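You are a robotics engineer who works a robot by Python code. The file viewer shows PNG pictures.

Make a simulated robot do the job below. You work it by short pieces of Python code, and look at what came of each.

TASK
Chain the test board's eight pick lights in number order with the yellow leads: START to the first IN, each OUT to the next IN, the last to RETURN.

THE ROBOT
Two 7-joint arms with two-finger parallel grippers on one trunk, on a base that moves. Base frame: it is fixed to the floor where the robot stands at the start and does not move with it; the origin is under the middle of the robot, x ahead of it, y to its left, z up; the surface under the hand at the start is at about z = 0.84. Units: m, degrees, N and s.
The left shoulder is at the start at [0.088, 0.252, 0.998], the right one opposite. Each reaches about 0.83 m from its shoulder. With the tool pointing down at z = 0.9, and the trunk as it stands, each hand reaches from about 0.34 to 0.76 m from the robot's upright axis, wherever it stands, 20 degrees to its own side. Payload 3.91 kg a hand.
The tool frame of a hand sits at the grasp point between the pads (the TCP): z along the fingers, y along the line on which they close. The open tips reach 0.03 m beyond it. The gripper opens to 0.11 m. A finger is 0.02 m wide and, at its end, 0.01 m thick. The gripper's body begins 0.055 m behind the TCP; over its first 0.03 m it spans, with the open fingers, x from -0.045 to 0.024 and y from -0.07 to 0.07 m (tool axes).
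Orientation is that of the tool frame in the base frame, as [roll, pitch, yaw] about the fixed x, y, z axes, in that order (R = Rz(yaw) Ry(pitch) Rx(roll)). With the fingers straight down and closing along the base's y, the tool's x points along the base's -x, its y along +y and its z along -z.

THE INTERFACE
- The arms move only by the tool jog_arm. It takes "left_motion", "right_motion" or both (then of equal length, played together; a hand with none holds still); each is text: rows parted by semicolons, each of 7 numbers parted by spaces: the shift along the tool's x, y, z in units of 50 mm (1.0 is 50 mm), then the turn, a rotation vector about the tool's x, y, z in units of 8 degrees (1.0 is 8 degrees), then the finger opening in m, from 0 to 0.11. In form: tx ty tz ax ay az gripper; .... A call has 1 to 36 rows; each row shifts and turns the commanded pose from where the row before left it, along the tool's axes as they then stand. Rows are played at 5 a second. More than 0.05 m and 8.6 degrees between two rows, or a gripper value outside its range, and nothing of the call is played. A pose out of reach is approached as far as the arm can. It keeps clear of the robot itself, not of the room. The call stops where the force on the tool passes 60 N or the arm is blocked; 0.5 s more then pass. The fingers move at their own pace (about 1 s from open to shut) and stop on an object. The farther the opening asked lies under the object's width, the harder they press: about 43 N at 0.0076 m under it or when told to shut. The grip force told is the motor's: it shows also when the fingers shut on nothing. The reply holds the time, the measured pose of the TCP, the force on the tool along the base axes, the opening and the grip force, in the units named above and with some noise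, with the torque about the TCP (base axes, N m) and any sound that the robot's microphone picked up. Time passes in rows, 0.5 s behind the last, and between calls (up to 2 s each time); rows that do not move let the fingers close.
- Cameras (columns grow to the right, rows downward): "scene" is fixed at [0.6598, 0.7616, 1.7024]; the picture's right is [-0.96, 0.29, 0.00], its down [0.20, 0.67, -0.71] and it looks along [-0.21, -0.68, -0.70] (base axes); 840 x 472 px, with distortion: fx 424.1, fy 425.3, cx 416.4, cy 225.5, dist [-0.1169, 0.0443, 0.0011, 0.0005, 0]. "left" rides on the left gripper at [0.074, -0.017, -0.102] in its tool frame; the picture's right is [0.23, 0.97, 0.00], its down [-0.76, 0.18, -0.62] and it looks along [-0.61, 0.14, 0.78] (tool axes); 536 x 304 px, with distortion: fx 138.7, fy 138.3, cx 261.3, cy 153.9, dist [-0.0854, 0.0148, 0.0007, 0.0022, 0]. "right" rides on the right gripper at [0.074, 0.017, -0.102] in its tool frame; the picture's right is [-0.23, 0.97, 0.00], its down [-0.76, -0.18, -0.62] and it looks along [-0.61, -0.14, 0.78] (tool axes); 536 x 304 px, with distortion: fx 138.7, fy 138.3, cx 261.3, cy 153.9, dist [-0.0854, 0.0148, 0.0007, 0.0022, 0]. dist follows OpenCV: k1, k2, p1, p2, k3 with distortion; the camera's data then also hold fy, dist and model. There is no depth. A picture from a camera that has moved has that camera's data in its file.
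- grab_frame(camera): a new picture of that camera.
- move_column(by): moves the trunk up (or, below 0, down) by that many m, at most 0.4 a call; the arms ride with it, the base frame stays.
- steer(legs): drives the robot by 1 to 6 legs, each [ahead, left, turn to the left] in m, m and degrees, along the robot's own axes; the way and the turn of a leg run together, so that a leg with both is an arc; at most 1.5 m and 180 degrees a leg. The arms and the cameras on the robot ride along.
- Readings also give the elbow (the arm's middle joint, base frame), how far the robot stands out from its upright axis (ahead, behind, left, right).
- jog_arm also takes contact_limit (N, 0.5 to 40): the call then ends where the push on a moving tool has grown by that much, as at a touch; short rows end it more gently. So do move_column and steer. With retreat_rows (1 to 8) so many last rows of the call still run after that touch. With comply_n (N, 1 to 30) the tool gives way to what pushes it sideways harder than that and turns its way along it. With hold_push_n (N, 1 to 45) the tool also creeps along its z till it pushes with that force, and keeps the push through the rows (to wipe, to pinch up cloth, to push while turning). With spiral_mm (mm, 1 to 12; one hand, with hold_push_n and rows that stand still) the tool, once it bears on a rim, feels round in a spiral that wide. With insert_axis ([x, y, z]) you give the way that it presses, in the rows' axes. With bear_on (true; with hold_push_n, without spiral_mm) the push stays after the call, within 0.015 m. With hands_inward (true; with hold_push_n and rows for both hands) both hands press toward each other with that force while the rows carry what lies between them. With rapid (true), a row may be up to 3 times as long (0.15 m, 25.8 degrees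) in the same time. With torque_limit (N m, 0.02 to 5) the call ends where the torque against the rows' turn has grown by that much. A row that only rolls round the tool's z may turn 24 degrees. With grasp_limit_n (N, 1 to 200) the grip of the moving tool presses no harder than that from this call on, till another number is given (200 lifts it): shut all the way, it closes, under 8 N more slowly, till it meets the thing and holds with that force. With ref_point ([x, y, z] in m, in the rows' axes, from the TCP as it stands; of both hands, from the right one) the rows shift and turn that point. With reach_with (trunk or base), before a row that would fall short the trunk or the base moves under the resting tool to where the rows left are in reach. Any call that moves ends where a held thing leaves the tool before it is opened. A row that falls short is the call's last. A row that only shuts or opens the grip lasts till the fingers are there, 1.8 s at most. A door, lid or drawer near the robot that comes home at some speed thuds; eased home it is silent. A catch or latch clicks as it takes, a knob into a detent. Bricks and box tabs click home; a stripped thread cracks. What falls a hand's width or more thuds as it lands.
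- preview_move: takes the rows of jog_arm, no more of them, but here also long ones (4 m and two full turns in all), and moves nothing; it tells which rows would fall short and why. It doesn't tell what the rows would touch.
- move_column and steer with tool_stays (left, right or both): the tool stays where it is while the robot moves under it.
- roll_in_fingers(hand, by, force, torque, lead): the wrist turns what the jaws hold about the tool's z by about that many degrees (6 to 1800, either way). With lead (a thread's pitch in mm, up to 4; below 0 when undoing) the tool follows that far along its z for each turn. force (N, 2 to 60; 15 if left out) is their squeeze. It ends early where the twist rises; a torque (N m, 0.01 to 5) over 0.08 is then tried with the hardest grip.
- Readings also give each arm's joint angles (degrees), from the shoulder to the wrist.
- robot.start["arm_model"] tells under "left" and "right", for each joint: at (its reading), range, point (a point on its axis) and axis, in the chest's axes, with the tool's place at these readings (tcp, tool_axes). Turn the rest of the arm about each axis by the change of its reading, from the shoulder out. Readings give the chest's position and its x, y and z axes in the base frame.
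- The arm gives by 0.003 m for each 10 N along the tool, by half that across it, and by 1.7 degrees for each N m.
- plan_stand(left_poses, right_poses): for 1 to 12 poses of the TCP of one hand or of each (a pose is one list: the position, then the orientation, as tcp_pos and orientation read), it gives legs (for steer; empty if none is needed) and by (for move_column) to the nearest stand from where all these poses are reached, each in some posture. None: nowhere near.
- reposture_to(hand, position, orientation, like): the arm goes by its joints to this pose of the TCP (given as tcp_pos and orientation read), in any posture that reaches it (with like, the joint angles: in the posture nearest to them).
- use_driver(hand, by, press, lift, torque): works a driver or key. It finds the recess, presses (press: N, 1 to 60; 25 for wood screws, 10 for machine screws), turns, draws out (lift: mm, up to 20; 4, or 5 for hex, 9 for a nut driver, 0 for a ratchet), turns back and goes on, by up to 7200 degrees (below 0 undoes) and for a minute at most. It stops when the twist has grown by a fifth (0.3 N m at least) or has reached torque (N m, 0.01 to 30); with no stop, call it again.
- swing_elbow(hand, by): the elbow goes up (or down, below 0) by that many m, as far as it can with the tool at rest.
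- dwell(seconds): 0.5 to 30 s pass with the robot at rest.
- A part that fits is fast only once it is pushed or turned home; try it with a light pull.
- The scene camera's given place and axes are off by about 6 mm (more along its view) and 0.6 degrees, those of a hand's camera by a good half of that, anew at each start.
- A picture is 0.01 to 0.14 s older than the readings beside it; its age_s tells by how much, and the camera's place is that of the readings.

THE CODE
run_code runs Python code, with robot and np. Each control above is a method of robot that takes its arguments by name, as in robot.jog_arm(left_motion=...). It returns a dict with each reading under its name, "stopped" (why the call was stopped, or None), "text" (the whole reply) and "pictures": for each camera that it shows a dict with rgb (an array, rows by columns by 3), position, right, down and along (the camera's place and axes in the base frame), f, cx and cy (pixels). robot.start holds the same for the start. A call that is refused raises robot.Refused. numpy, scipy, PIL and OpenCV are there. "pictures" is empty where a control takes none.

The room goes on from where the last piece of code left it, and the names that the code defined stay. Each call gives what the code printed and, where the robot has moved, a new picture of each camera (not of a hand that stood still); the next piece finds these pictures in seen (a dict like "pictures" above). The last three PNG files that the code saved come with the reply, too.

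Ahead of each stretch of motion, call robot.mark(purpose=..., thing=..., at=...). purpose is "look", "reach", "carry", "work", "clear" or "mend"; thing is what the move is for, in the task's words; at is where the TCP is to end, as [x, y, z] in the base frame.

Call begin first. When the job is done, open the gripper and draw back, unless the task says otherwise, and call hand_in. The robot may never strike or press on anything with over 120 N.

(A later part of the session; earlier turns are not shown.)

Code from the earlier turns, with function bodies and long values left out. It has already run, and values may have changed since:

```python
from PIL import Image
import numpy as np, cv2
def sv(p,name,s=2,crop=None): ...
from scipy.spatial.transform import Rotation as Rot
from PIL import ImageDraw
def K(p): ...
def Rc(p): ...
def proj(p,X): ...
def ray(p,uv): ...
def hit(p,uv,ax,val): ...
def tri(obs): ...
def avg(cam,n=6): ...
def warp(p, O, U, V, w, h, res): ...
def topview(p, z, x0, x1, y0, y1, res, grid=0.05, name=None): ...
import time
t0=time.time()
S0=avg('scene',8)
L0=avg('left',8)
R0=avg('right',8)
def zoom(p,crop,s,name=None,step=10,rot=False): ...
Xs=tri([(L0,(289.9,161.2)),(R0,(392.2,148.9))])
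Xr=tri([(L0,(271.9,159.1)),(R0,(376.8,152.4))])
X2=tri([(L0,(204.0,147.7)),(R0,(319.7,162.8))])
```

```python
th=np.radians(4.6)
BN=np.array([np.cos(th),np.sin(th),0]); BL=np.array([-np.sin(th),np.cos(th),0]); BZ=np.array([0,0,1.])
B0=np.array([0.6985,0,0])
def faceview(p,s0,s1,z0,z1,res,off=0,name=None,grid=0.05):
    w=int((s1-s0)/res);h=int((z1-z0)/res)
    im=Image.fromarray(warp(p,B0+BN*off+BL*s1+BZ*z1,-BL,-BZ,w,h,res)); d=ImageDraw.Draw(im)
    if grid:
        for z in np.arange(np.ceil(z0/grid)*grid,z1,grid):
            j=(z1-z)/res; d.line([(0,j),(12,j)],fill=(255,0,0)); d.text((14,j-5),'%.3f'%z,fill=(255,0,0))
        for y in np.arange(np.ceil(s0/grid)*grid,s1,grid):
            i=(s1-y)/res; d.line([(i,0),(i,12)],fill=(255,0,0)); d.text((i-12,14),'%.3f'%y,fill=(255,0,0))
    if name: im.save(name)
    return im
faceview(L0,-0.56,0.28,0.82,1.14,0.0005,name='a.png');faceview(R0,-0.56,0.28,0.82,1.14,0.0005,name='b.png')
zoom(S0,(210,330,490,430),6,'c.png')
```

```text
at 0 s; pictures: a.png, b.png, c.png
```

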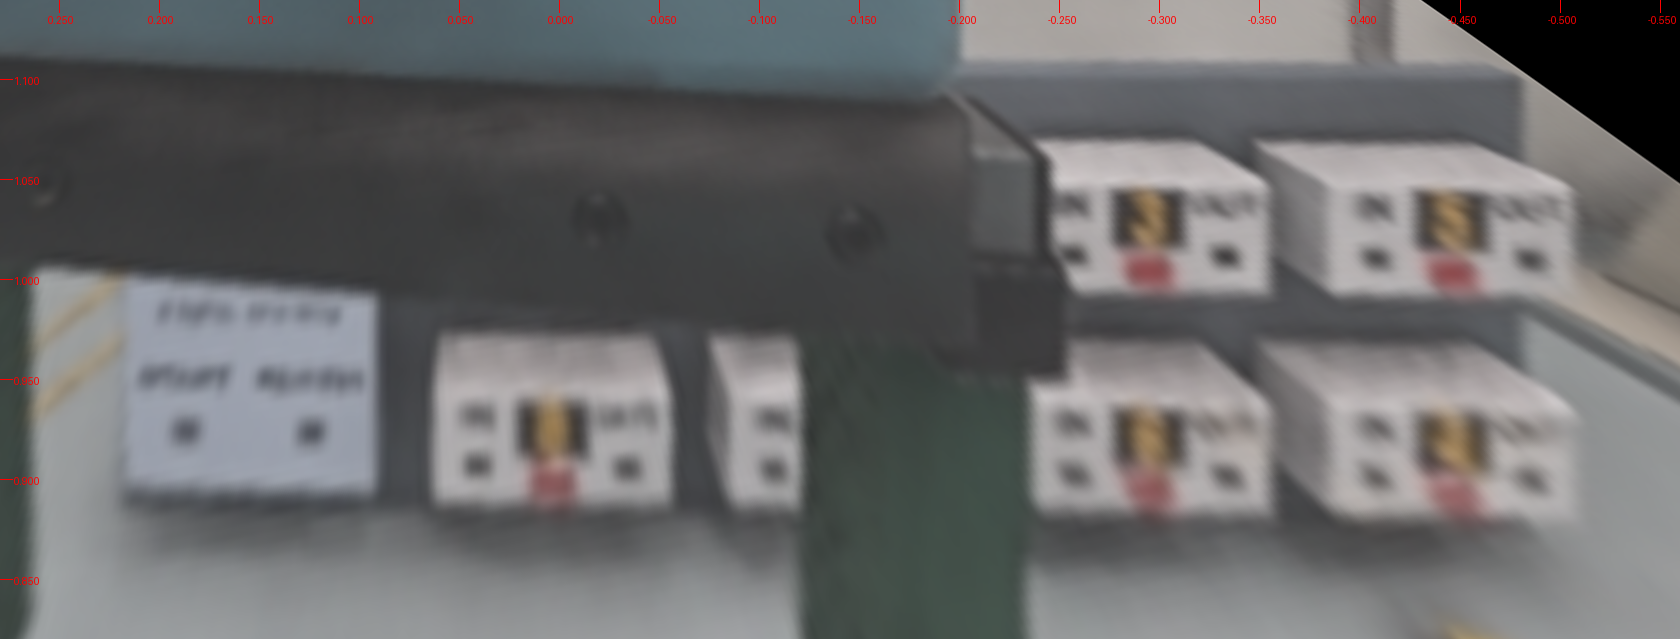

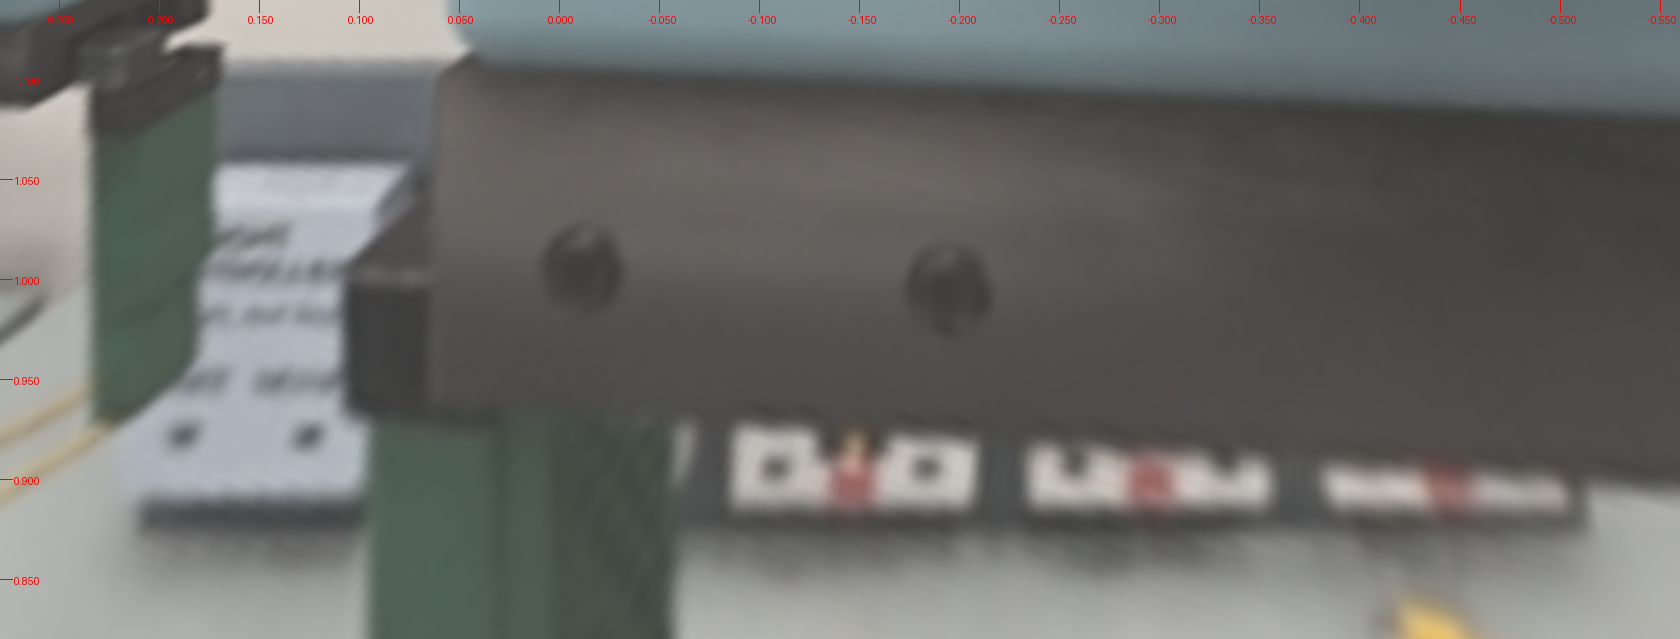

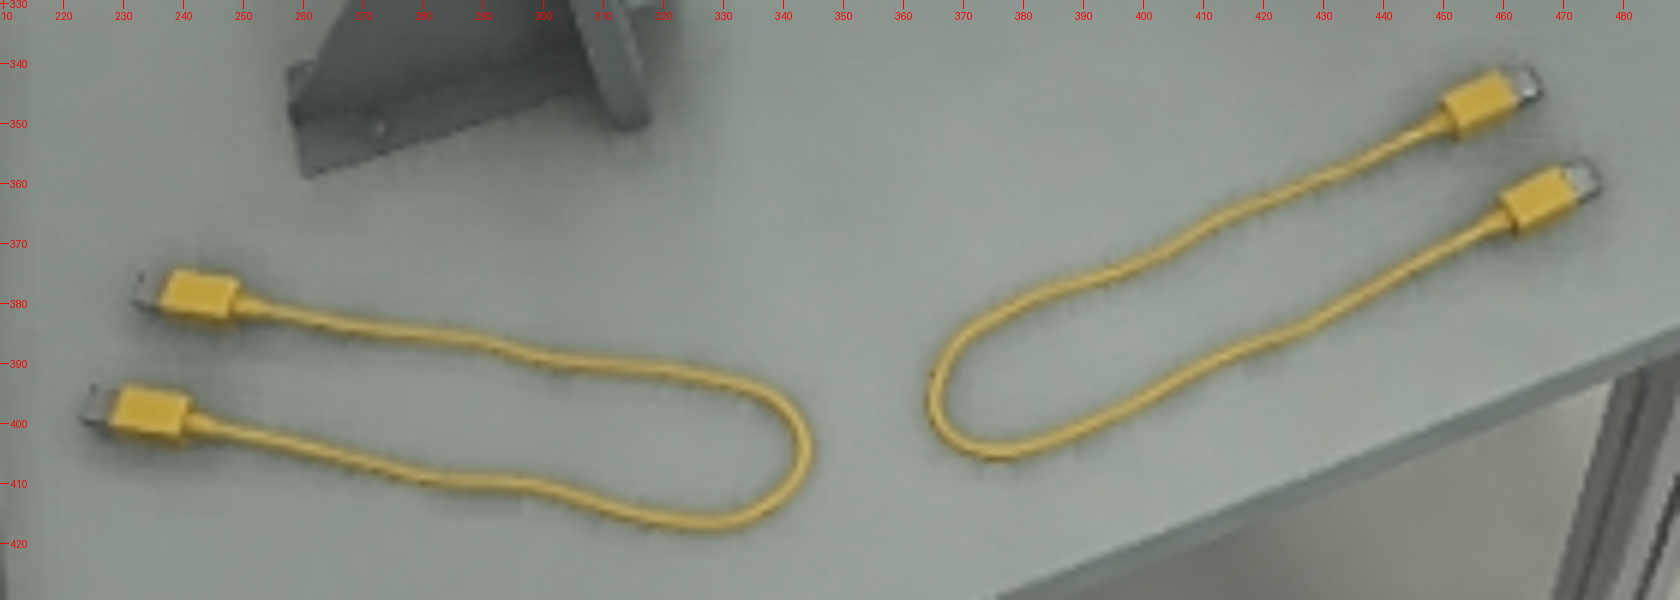

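```python
from scipy.optimize import least_squares
AM=robot.start['arm_model']
ST=dict(robot.start)
def Rof(o): return Rot.from_euler('xyz',o,degrees=True).as_matrix()
def eul(R): return Rot.from_matrix(R).as_euler('xyz',degrees=True)
def rv(v): return Rot.from_rotvec(v).as_matrix()
def pose(h,st=None):
    st=st or ST
    return np.array(st[h+'_tcp_pos'],float),Rof(st[h+'_orientation'])
def chest(st=None):
    st=st or ST
    return np.array(st['chest position'],float),np.array(st['chest axes'],float).T
def rodr(a,t):
    Kx=np.array([[0,-a[2],a[1]],[a[2],0,-a[0]],[-a[1],a[0],0]])
    return np.eye(3)+np.sin(t)*Kx+(1-np.cos(t))*Kx@Kx
MOD={}
for h in AM:
    m=AM[h]; ax=np.array(m['axis']); ax/=np.linalg.norm(ax,axis=1,keepdims=True)
    u,s,vt=np.linalg.svd(np.array(m['tool_axes']).T)
    MOD[h]=dict(at=np.array(m['at']),rng=np.array(m['range']),pt=np.array(m['point']),ax=ax,tcp=np.array(m['tcp']),R=u@vt)
def fk(h,q,ch=None):
    m=MOD[h]; cp,cR=ch or chest()
    R=cR.copy();t=cp.copy();pts=[];axs=[]
    for i in range(7):
        pts.append(R@m['pt'][i]+t);axs.append(R@m['ax'][i])
        r=rodr(m['ax'][i],np.radians(q[i]-m['at'][i]))
        t=t+R@(m['pt'][i]-r@m['pt'][i]);R=R@r
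    return R@m['tcp']+t,R@m['R'],np.array(pts),np.array(axs)
def ik(h,p,R,q0,ch=None,it=80,marg=2):
    m=MOD[h];q=np.array(q0,float);lo=m['rng'][:,0]+marg;hi=m['rng'][:,1]-marg
    q=np.clip(q,lo,hi)
    for k in range(it):
        pp,RR,pts,axs=fk(h,q,ch)
        e=np.r_[p-pp,0.25*Rot.from_matrix(R@RR.T).as_rotvec()]
        if np.linalg.norm(e)<2e-4: break
        J=np.r_[np.cross(axs,pp-pts).T,0.25*axs.T]
        free=np.ones(7,bool)
        for _ in range(3):
            Jf=J*free
            dq=np.degrees(Jf.T@np.linalg.solve(Jf@Jf.T+2e-4*np.eye(6),e))
            bad=((q<=lo+1e-6)&(dq<0))|((q>=hi-1e-6)&(dq>0))
            if not bad.any(): break
            free&=~bad
        dq*=min(1,15/max(1e-9,np.abs(dq).max()))
        q=np.clip(q+dq,lo,hi)
    return q,np.linalg.norm(e)
def gR(head,phi,roll=0,flip=False):
    # tool frame for a plug of that heading; fingers lean forward by phi; camera behind the plug
    a=np.radians(head);f=np.radians(phi)
    d=np.array([np.cos(a),np.sin(a),0]);up=np.array([0,0,1.])
    z=d*np.sin(f)-up*np.cos(f);x=-d*np.cos(f)-up*np.sin(f)
    if flip:x=-x
    R=np.stack([x,np.cross(z,x),z],1)
    return rodr(d,np.radians(roll))@R
rng=np.random.default_rng(0)
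def iks(h,p,R,ch=None,n=25):
    m=MOD[h];out=[]
    for i in range(n):
        q0=rng.uniform(m['rng'][:,0]*.8+m['rng'][:,1]*.2,m['rng'][:,0]*.2+m['rng'][:,1]*.8)
        q,e=ik(h,np.array(p,float),R,q0,ch,it=60)
        if e<1e-3: out.append(q)
    return out
for h in ('left','right'):
    print(h,fk(h,ST[h+'_joint angles'])[0],np.round(fk(h,ST[h+'_joint angles'])[2],3))
    print('zero',np.round(fk(h,np.zeros(7),(np.zeros(3),np.eye(3)))[2],3),np.round(fk(h,np.zeros(7),(np.zeros(3),np.eye(3)))[3],2),np.round(fk(h,np.zeros(7),(np.zeros(3),np.eye(3)))[1],2))
np.set_printoptions(precision=4,suppress=True,linewidth=150)
tests={'L1':(0.415,0.378,185),'L2':(0.462,0.175,112),'L3':(0.41,-0.045,165),'L4':(0.655,-0.21,-10),'L5':(0.47,-0.327,78),'L6':(0.665,-0.425,80),'L7':(0.88,0.27,-25)}
for k,(x,y,a) in tests.items():
    R=gR(a,32);p=np.array([x,y,0.848])-R[:,2]*0.025
    for h in ('left','right'):
        s=iks(h,p,R,n=12)
        print(k,h,len(s),[np.round(q).astype(int).tolist() for q in s[:3]])
```

```text
left [0.47364041 0.0367692  1.17551246] [[0.088 0.182 0.999]
 [0.088 0.252 0.999]
 [0.162 0.267 1.064]
 [0.338 0.272 1.22 ]
 [0.394 0.208 1.277]
 [0.474 0.037 1.366]
 [0.474 0.037 1.311]]
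zero [[ 0.02   0.182  0.   ]
 [ 0.02   0.252  0.   ]
 [ 0.02   0.252 -0.1  ]
 [ 0.05   0.252 -0.333]
 [ 0.02   0.252 -0.431]
 [ 0.02   0.252 -0.64 ]
 [ 0.02   0.252 -0.695]] [[ 0. -1.  0.]
 [ 1.  0.  0.]
 [-0. -0.  1.]
 [ 0. -1. -0.]
 [-0. -0.  1.]
 [ 0. -1. -0.]
 [-0. -0.  1.]] [[-1.  0.  0.]
 [ 0.  1.  0.]
 [-0.  0. -1.]]
right [ 0.3258268  -0.28326385  1.25175996] [[ 0.088 -0.182  0.999]
 [ 0.088 -0.252  0.999]
 [ 0.084 -0.308  1.082]
 [ 0.098 -0.422  1.287]
 [ 0.169 -0.389  1.353]
 [ 0.326 -0.283  1.442]
 [ 0.326 -0.283  1.387]]
zero [[ 0.02  -0.182  0.   ]
 [ 0.02  -0.252  0.   ]
 [ 0.02  -0.252 -0.1  ]
 [ 0.05  -0.252 -0.333]
 [ 0.02  -0.252 -0.431]
 [ 0.02  -0.252 -0.64 ]
 [ 0.02  -0.252 -0.695]] [[ 0. -1.  0.]
 [-1.  0.  0.]
 [-0. -0. -1.]
 [ 0. -1.  0.]
 [-0. -0. -1.]
 [ 0. -1.  0.]
 [-0. -0. -1.]] [[-1. -0. -0.]
 [-0.  1. -0.]
 [ 0. -0. -1.]]
L1 left 11 [[146, 63, -112, 99, -61, 110, 42], [159, -20, 129, 99, 34, 83, -47], [158, -21, 128, 99, 35, 84, -48]]
L1 right 0 []
L2 left 1 [[140, 23, -102, 100, -74, 113, 7]]
L2 right 6 [[148, -3, -113, 81, 143, -48, -51], [90, -21, -34, 81, 52, -113, -43], [141, 0, -104, 81, 129, -54, -43]]
L3 left 3 [[122, -2, -79, 76, -66, 113, 70], [155, -9, -124, 76, -25, 87, 45], [122, -2, -79, 76, -66, 113, 70]]
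L3 right 2 [[149, 20, -115, 97, 143, -78, -105], [151, 19, -118, 97, -34, 77, 73]]
L4 left 0 []
L4 right 10 [[96, 27, -42, 99, 35, -106, 50], [90, 18, -30, 99, 23, -112, 40], [103, 32, -52, 99, -137, 101, -123]]
L5 left 0 []
L5 right 9 [[154, -21, 116, 113, 81, 98, 19], [10, 113, 17, 113, 135, -55, -62], [14, 145, -10, 113, 6, 43, 74]]
L6 left 0 []
L6 right 9 [[-53, 136, 95, 36, 118, -93, -86], [111, 34, -19, 36, -117, 111, 94], [-33, 145, 22, 36, -2, 83, 78]]
L7 left 0 []
L7 right 0 []
at 0 s; pictures: none, as the robot has not moved
```

```python
zoom(S0,(340,0,660,400),3.2,'a.png',step=20)
zoom(S0,(190,90,340,370),4.5,'b.png',step=10)
def P6(p,R): return list(map(float,p))+list(map(float,eul(R)))
for nm,(x,y,a,f) in {'L8':(0.84,0.085,95,0),'L9':(0.885,-0.325,-85,0),'L7':(0.88,0.27,-25,32),'L1':(0.415,0.378,185,32)}.items():
    R=gR(a,f);p=np.array([x,y,0.848])-R[:,2]*0.025
    print(nm,robot.plan_stand(left_poses=[P6(p,R)]),robot.plan_stand(right_poses=[P6(p,R)]))
```

```text
L8 {'stopped': None, 'text': 'legs: [[0.15, 0.0, 0.0], [0.0, 0.0, -30.0]]\nby: 0.1', 'legs': [[0.15, 0.0, 0.0], [0.0, 0.0, -30.0]], 'by': 0.1, 'pictures': {}} {'stopped': None, 'text': 'legs: [[0.075, 0.075, 0.0], [0.0, 0.0, 60.0]]\nby: 0.0', 'legs': [[0.075, 0.075, 0.0], [0.0, 0.0, 60.0]], 'by': 0.0, 'pictures': {}}
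L9 {'stopped': None, 'text': 'legs: [[0.3, -0.375, 0.0], [0.0, 0.0, -30.0]]\nby: 0.2', 'legs': [[0.3, -0.375, 0.0], [0.0, 0.0, -30.0]], 'by': 0.2, 'pictures': {}} {'stopped': None, 'text': 'legs: [[0.225, -0.075, 0.0], [0.0, 0.0, 15.0]]\nby: 0.1', 'legs': [[0.225, -0.075, 0.0], [0.0, 0.0, 15.0]], 'by': 0.1, 'pictures': {}}
L7 {'stopped': None, 'text': 'legs: [[0.225, 0.0, 0.0]]\nby: 0.1', 'legs': [[0.225, 0.0, 0.0]], 'by': 0.1, 'pictures': {}} {'stopped': None, 'text': 'legs: [[0.075, 0.15, 0.0], [0.0, 0.0, 60.0]]\nby: 0.0', 'legs': [[0.075, 0.15, 0.0], [0.0, 0.0, 60.0]], 'by': 0.0, 'pictures': {}}
L1 {'stopped': None, 'text': 'legs: []\nby: 0.0', 'legs': [], 'by': 0.0, 'pictures': {}} {'stopped': None, 'text': 'legs: [[0.075, 0.15, 0.0], [0.0, 0.0, 30.0]]\nby: 0.0', 'legs': [[0.075, 0.15, 0.0], [0.0, 0.0, 30.0]], 'by': 0.0, 'pictures': {}}
at 0 s; pictures: scene, a.png, b.png
```

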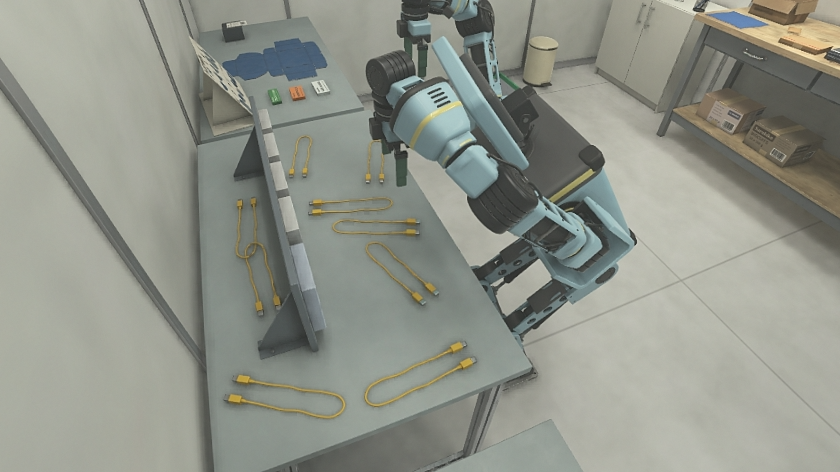

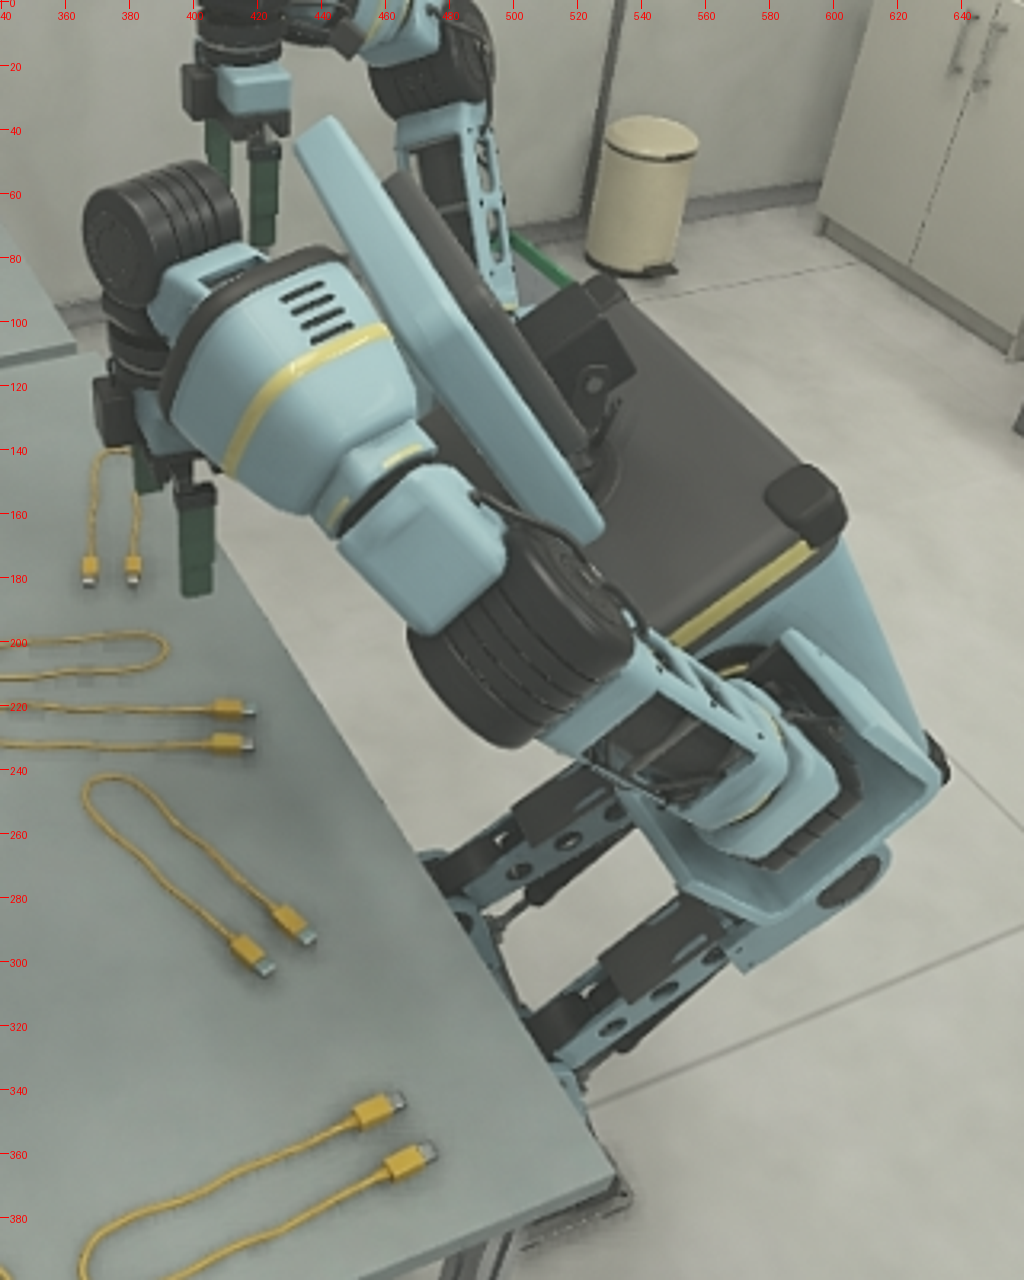

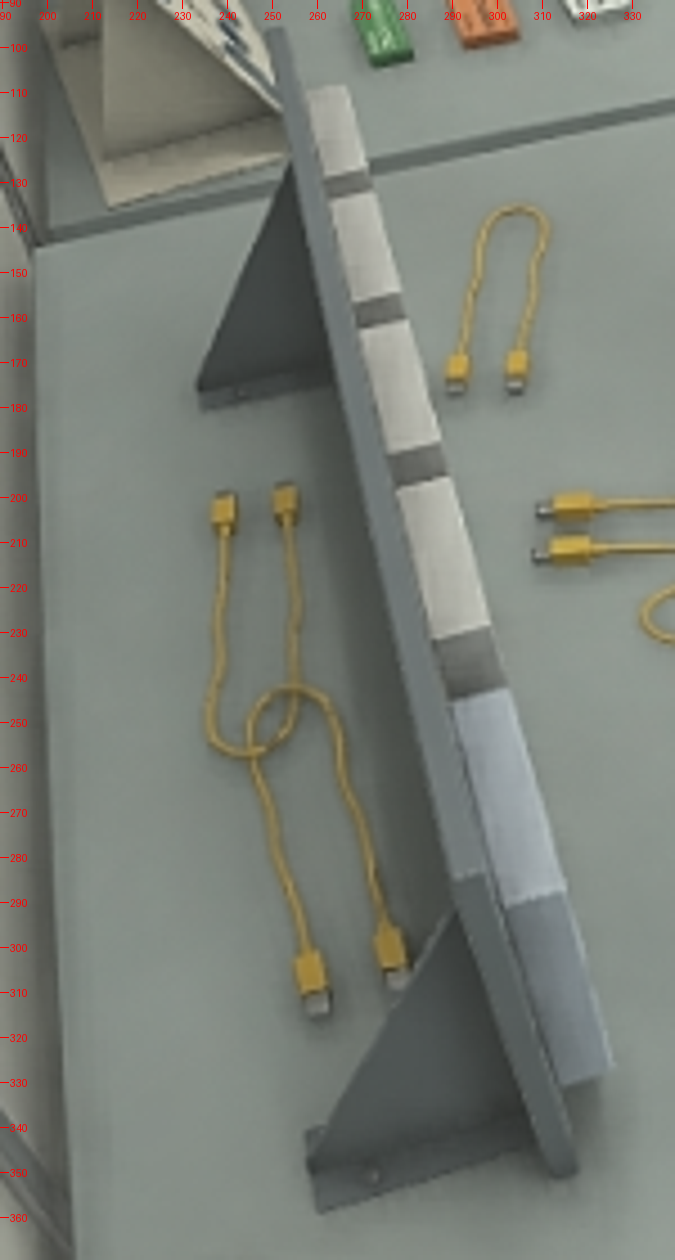

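```python
LOG=[]
def upd(r,show=True):
    global ST
    for k,v in r.items():
        if k!='pictures': ST[k]=v
    LOG.append({k:v for k,v in r.items() if k!='pictures'})
    if show: print(r['text'])
    return r
robot.mark(purpose='reach',thing='yellow lead',at=[0.4748,0.0356,1.1747])
r=upd(robot.move_column(by=0.22,tool_stays='both'))
```

```text
t: 4.0
left_tcp_pos: [0.4754, 0.0364, 1.1739]
left_orientation: [180.0, -0.1, -179.9]
left_contact_force: [0.4, -0.4, 0.0]
left_wrist_torque: [0.01, -0.01, 0.03]
left_finger_gap: 0.11
left_grip_force: 0.0
left_joint angles: [131.3, 15.1, -100.9, 85.4, -65.2, 88.5, -112.4]
left_elbow: [0.331, 0.3103, 1.358]
right_tcp_pos: [0.3263, -0.2824, 1.2502]
right_orientation: [179.9, -0.1, -179.9]
right_contact_force: [0.1, -0.3, 0.0]
right_wrist_torque: [0.01, 0.04, 0.0]
right_finger_gap: 0.1102
right_grip_force: 0.1
right_joint angles: [11.5, 138.4, 26.1, 121.2, 140.2, -78.8, 39.6]
right_elbow: [0.0778, -0.4613, 1.4786]
trunk travel left (down, up): [-0.477, 0.037]
robot x, y, heading: [-0.0026, -0.0016, 0.1]
stands out: [0.523, 0.28, 0.379, 0.542]
chest position: [0.0148, 0.0003, 1.2271]
chest axes: [[0.962, 0.0, -0.2731], [0.0, 1.0, 0.0], [0.2731, 0.0, 0.962]]
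at 4 s; pictures: scene
```

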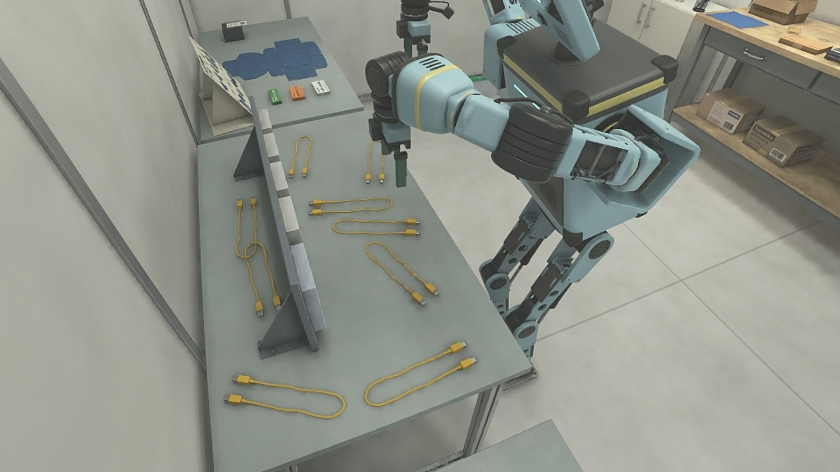

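```python
S1=avg('scene',6)
def ymask(a):
    a=a.astype(float); return np.clip((a[...,0]+a[...,1])/2-a[...,2]-15,0,None)
def cen(p,uv,r=4,fn=ymask,it=5):
    m=fn(p.get('fl',p['rgb'])); uv=np.array(uv,float)
    jj,ii=np.mgrid[:m.shape[0],:m.shape[1]]
    for k in range(it):
        w=np.clip(r+.5-np.hypot(ii-uv[0],jj-uv[1]),0,1); mm=m*w; mm=np.clip(mm-0.5*mm.max(),0,None)
        uv=np.array([(mm*ii).sum(),(mm*jj).sum()])/mm.sum()
    return uv
# plug body centres
plugs0={'L1a':(0.415,0.378),'L1b':(0.42,0.335),'L2a':(0.462,0.175),'L2b':(0.42,0.16),'L3a':(0.41,-0.045),'L3b':(0.395,-0.087),'L4a':(0.655,-0.21),'L4b':(0.647,-0.253),'L5a':(0.47,-0.327),'L5b':(0.427,-0.315),'L6a':(0.707,-0.435),'L6b':(0.665,-0.425)}
sc0={'L1a':(0.428,0.37),'L1b':(0.433,0.326),'L2a':(0.48,0.168),'L2b':(0.44,0.15),'L3a':(0.432,-0.05),'L3b':(0.418,-0.092),'L4a':(0.68,-0.212),'L4b':(0.672,-0.256),'L5a':(0.495,-0.337),'L5b':(0.452,-0.326),'L6a':(0.737,-0.44),'L6b':(0.693,-0.433)}
X3=[];U2=[]
for k,(x,y) in plugs0.items():
    ul=cen(L0,proj(L0,[x,y,0.845]),4); us=cen(S0,proj(S0,[*sc0[k],0.843]),5)
    X=hit(L0,ul,2,0.845)
    s=''
    if k[:2]!='L1':
        ur=cen(R0,proj(R0,[x,y,0.845]),4); T=tri([(L0,ul),(R0,ur)]); s=str(T); X=(X+hit(R0,ur,2,0.845))/2
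    print(k,X,s); X3.append(X);U2.append(us)
X3=np.array(X3);U2=np.array(U2)
def adj(p,d):
    q=dict(p); R=Rc(p)@rv(d[3:6]).T; q['position']=p['position']+d[:3]; q['right'],q['down'],q['along']=R; return q
f=lambda d: np.r_[(proj(adj(S0,d),X3)-U2).ravel()/0.8,d[:3]/0.007,d[3:]/0.012]
sol=least_squares(f,np.zeros(6));dS=sol.x;print(dS,np.round(sol.fun[:-6]*.8,1))
Sc=adj(S1,dS)
for nm,uv in {'hip':(597,247),'hipfront':(577,245),'knee':(515,322),'kneefront':(503,320),'chestfrontbot':(563,232),'chestfronttop':(570,110)}.items(): print(nm,hit(Sc,uv,1,0.16))
topview(Sc,0.84,0.2,1.05,-0.85,0.55,0.001,name='a.png')
zoom(S1,(440,0,720,400),3,'b.png',step=20)
```

```text
L1a [0.4157 0.3766 0.845 ] 
L1b [0.4205 0.3332 0.845 ] 
L2a [0.4606 0.1752 0.845 ] (array([0.4608, 0.1756, 0.8445]), [[0.42, -0.4], [-0.32, 0.42]])
L2b [0.4207 0.1578 0.845 ] (array([0.4211, 0.159 , 0.8429]), [[0.1, -0.1], [-0.08, 0.1]])
L3a [ 0.4114 -0.044   0.845 ] (array([ 0.4117, -0.0437,  0.8435]), [[0.03, -0.05], [-0.02, 0.04]])
L3b [ 0.3968 -0.0857  0.845 ] (array([ 0.3971, -0.0857,  0.8433]), [[-0.16, 0.28], [0.09, -0.23]])
L4a [ 0.652  -0.2069  0.845 ] (array([ 0.6504, -0.2067,  0.8472]), [[-0.15, 0.31], [0.02, -0.25]])
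L4b [ 0.6444 -0.2503  0.845 ] (array([ 0.6433, -0.2501,  0.8464]), [[-0.13, 0.27], [0.02, -0.22]])
L5a [ 0.4702 -0.3249  0.845 ] (array([ 0.4697, -0.3244,  0.8464]), [[-0.22, 0.51], [0.05, -0.38]])
L5b [ 0.4276 -0.3142  0.845 ] (array([ 0.4272, -0.3136,  0.8468]), [[-0.23, 0.6], [0.07, -0.43]])
L6a [ 0.707  -0.4291  0.845 ] (array([ 0.7041, -0.4272,  0.8484]), [[-0.24, 0.46], [0.01, -0.37]])
L6b [ 0.6644 -0.42    0.845 ] (array([ 0.6623, -0.4186,  0.8478]), [[-0.27, 0.52], [0.02, -0.42]])
[-0.0025 -0.0002 -0.0019  0.002   0.0076 -0.0168] [-0.9  0.2 -0.2  0.   0.6 -0.   0.7  0.1  0.2 -0.2  0.2 -0.2  0.3 -0.1  0.1 -0.2 -0.1  0.1 -0.3  0.1 -0.1  0.3 -0.2  0.2]
hip [-0.0816  0.16    0.8299]
hipfront [-0.0028  0.16    0.8639]
knee [0.1255 0.16   0.5448]
kneefront [0.1741 0.16   0.5798]
chestfrontbot [0.0627 0.16   0.9344]
chestfronttop [0.1493 0.16   1.2973]
at 4 s; pictures: a.png, b.png
```

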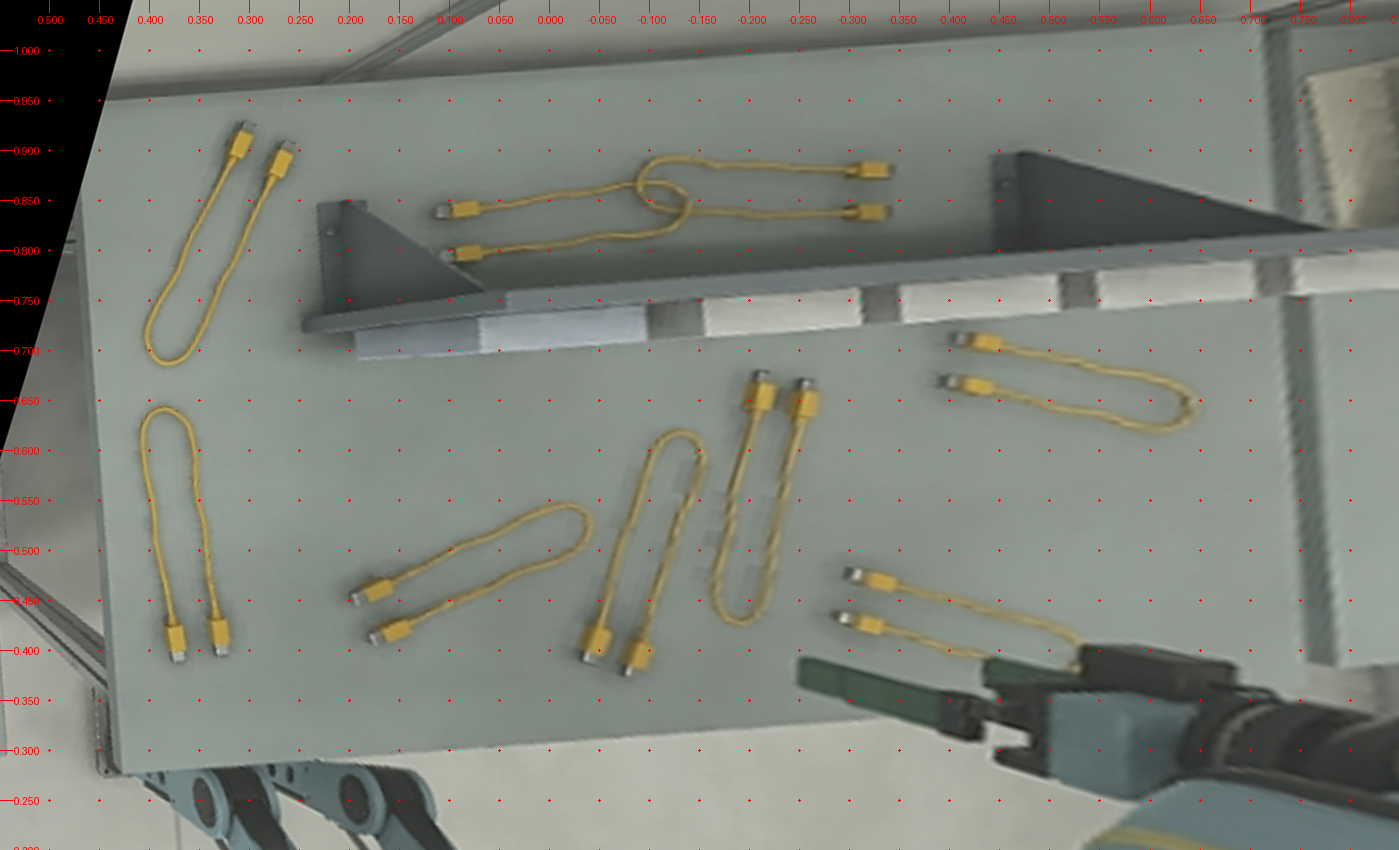

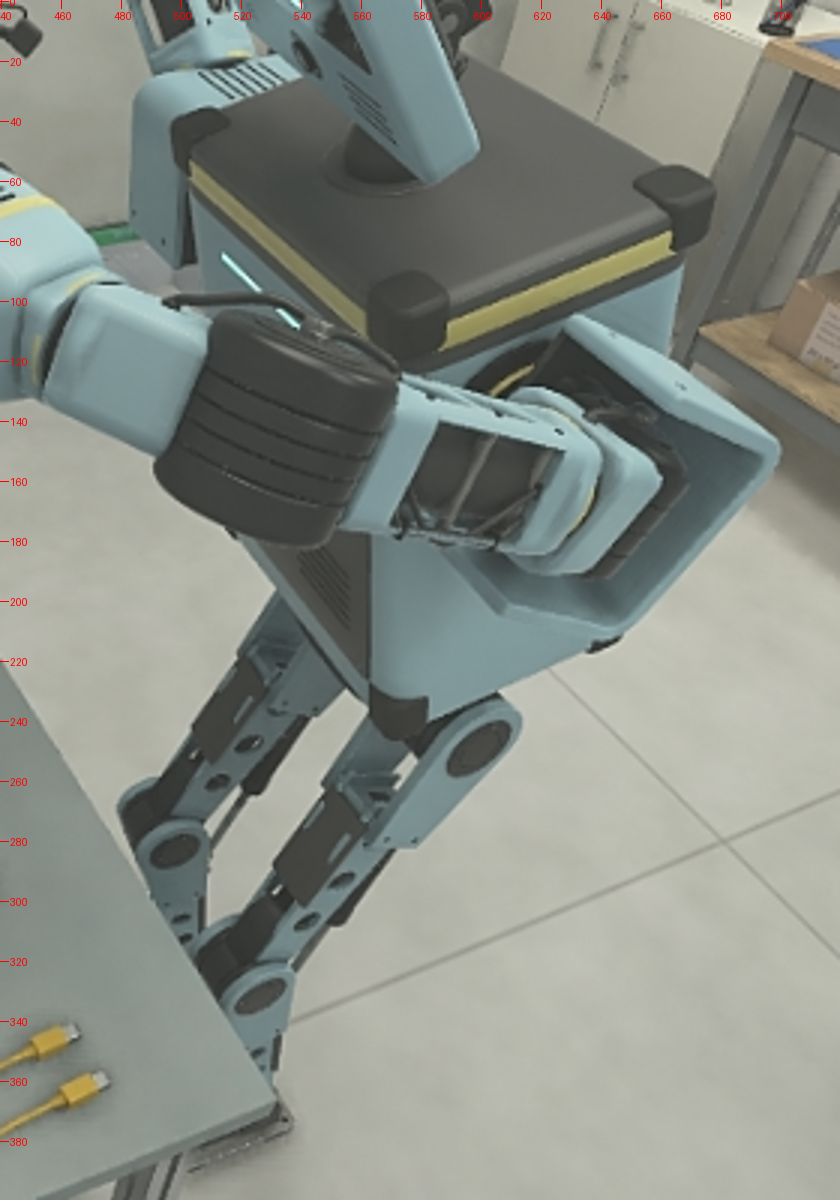

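```python
from scipy.interpolate import PchipInterpolator
R00=np.diag([-1.,1,-1]); TIP=0.03
def par2pose(v):
    # v = fingertip centre x,y,z, heading, lean, roll
    R=Rot.from_euler('ZXY',[v[3],v[5],-v[4]],degrees=True).as_matrix()@R00
    return np.array(v[:3])-R[:,2]*TIP,R
def pose2par(p,R,href=None):
    e=Rot.from_matrix(R@R00.T).as_euler('ZXY',degrees=True)
    hd=e[0]
    if href is not None: hd=href+(hd-href+180)%360-180
    return np.r_[p+R[:,2]*TIP,hd,-e[2],e[1]]
HREF={'left':0.,'right':0.}; GRIP={'left':0.11,'right':0.11}
def cur(h):
    v=pose2par(*pose(h),HREF[h]); return v
def mkpath(h,wps,vmax=0.04,amax=7.5,n=None,ease=2.0):
    W=[np.r_[cur(h),GRIP[h]]]+[np.array(w,float) for w in wps]; W=np.array(W)
    d=[max(np.linalg.norm(b[:3]-a[:3])/vmax,np.linalg.norm(b[3:6]-a[3:6])/amax,0.3) for a,b in zip(W[:-1],W[1:])]
    s=np.r_[0,np.cumsum(d)]
    F=PchipInterpolator(s,W,axis=0) if len(W)>2 else (lambda t: W[0]+np.outer(np.atleast_1d(t)/s[-1],W[1]-W[0]))
    ss=np.linspace(0,s[-1],300); V=F(ss); PS=[par2pose(v) for v in V]
    c=[max(np.linalg.norm(b[0]-a[0])/vmax,np.linalg.norm(vb[:3]-va[:3])/vmax,np.degrees(np.linalg.norm(Rot.from_matrix(a[1].T@b[1]).as_rotvec()))/amax,1e-6) for a,b,va,vb in zip(PS[:-1],PS[1:],V[:-1],V[1:])]
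    c=np.r_[0,np.cumsum(c)]
    if n is None: n=int(np.ceil(c[-1]+ease))
    t=np.arange(n)+.5; w=np.minimum(1,np.minimum(t,n-t)/max(ease,1e-6)); u=np.cumsum(w)/w.sum()*c[-1]
    return F(np.interp(u,c,ss))
def torows(h,V):
    p,R=pose(h); rows=[]
    for v in V:
        p2,R2=par2pose(v)
        t=R.T@(p2-p)/0.05; a=np.degrees(Rot.from_matrix(R.T@R2).as_rotvec())/8
        rows.append(' '.join('%.4f'%x for x in np.r_[t,a,np.clip(v[6],0,0.11)])); p,R=p2,R2
    return rows
def play(h,V,show=False,**kw):
    r=None
    for i in range(0,len(V),36):
        W=V[i:i+36]
        r=upd(robot.jog_arm(**{h+'_motion':'; '.join(torows(h,W))},**kw),False)
        GRIP[h]=float(W[-1][6]); HREF[h]=float(W[-1][3])
        if r['stopped']: break
    rep(h,r,V[-1]); 
    if show: print(r['text'])
    return r
def rep(h,r,tg=None):
    c=cur(h)
    print(h,'t',r['t'],'stop:',r['stopped'],'| at',np.round(c[:3],4),np.round(c[3:],1),'| F',r[h+'_contact_force'],'T',r[h+'_wrist_torque'],'gap',r[h+'_finger_gap'],'grip',r[h+'_grip_force'])
    if tg is not None: print('   err mm',np.round((c[:3]-tg[:3])*1000,1),'deg',np.round(c[3:]-tg[3:6],1),'q',r[h+'_joint angles'],'elbow',r[h+'_elbow'])
    known=('t:','left_','right_','trunk travel','robot x','stands out','chest ')
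    for l in r['text'].split('\n'):
        if not l.startswith(known) or 'mean' in l: print('   >',l)
def prev(h,V):
    r=robot.preview_move(**{h+'_motion':'; '.join(torows(h,V[:36]))}); print('preview:',r['text']); return r
def tcp_at(v): return [float(x) for x in par2pose(v)[0]]
robot.mark(purpose='reach',thing='yellow lead',at=[0.575,0.036,1.174])
r=upd(robot.steer(legs=[[0.10,0,0]]))
for i in range(4):
    p=robot.grab_frame(camera='left')['pictures']['left'];print(p['position'],p['along'])
```

```text
t: 5.7
left_tcp_pos: [0.5719, 0.036, 1.1751]
left_orientation: [180.0, 0.0, -180.0]
left_contact_force: [0.7, 0.5, -0.5]
left_wrist_torque: [-0.02, -0.02, 0.0]
left_finger_gap: 0.11
left_grip_force: 0.1
left_joint angles: [131.4, 15.1, -100.9, 85.4, -65.1, 88.5, -112.4]
left_elbow: [0.4324, 0.3079, 1.3599]
right_tcp_pos: [0.4243, -0.2845, 1.2512]
right_orientation: [179.9, 0.0, -179.9]
right_contact_force: [-0.7, -0.2, -0.6]
right_wrist_torque: [-0.02, 0.0, -0.01]
right_finger_gap: 0.1102
right_grip_force: 0.2
right_joint angles: [11.6, 138.3, 26.1, 121.2, 140.2, -78.9, 39.6]
right_elbow: [0.1765, -0.4621, 1.4803]
trunk travel left (down, up): [-0.477, 0.037]
robot x, y, heading: [0.1018, 0.002, 0.1]
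stands out: [0.522, 0.28, 0.379, 0.543]
chest position: [0.1119, 0.0004, 1.2279]
chest axes: [[0.9623, -0.0008, -0.2721], [0.0009, 1.0, 0.0], [0.2721, -0.0002, 0.9623]]
[0.4986 0.018  1.2766] [ 0.6066  0.1411 -0.7824]
[0.4986 0.018  1.2766] [ 0.6066  0.1411 -0.7824]
[0.4986 0.018  1.2766] [ 0.6066  0.1411 -0.7824]
[0.4986 0.018  1.2766] [ 0.6066  0.1411 -0.7824]
at 6 s; pictures: scene, right, left
```

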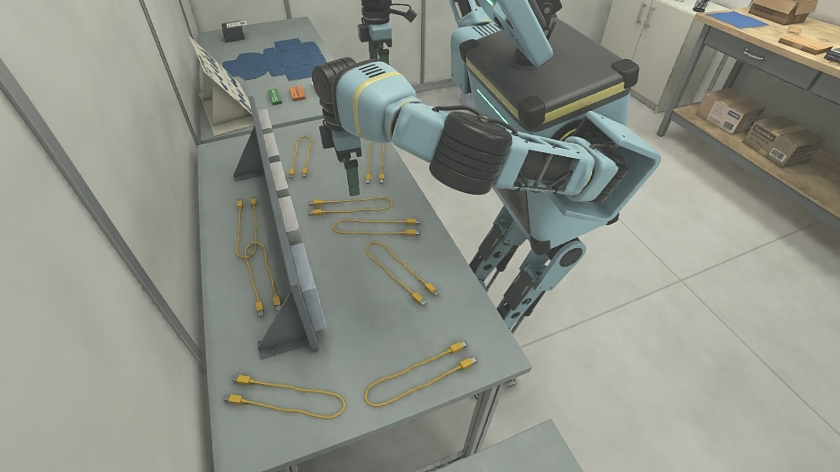

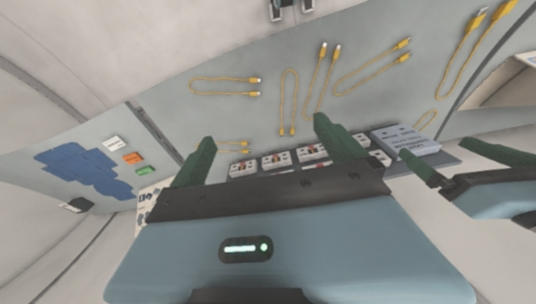

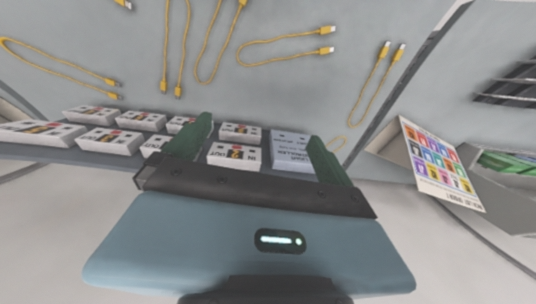

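```python
L1p=avg('left',4);R1p=avg('right',4)
V=mkpath('left',[[0.55,0.05,1.085,3,30,0,0.036]])
print(len(V));prev('left',V)
robot.mark(purpose='reach',thing='yellow lead for START to light 1',at=tcp_at([0.4606,0.175,0.848,112,30,0]))
r=play('left',V)
L2p=avg('left',6)
faceview(L2p,-0.56,0.28,0.82,1.14,0.0005,name='a.png');faceview(L1p,-0.56,0.28,0.82,1.14,0.0005,name='b.png');faceview(R1p,-0.56,0.28,0.82,1.14,0.0005,name='c.png')
```

```text
7
preview: every row is in reach
left t 7.5 stop: None | at [0.5528 0.0489 1.0845] [ 3.  30.1  0. ] | F [-0.6, -1.4, -0.2] T [0.01, 0.01, 0.03] gap 0.0354 grip 0.0
   err mm [ 2.8 -1.1 -0.5] deg [0.  0.1 0. ] q [137.2, 19.1, -111.4, 119.4, -99.5, 72.7, -75.7] elbow [0.4178, 0.336, 1.3796]
   > left joints allow a turn about the tool's z of: [90.0, -260.0]
at 8 s; pictures: scene, left, a.png, b.png, c.png
```

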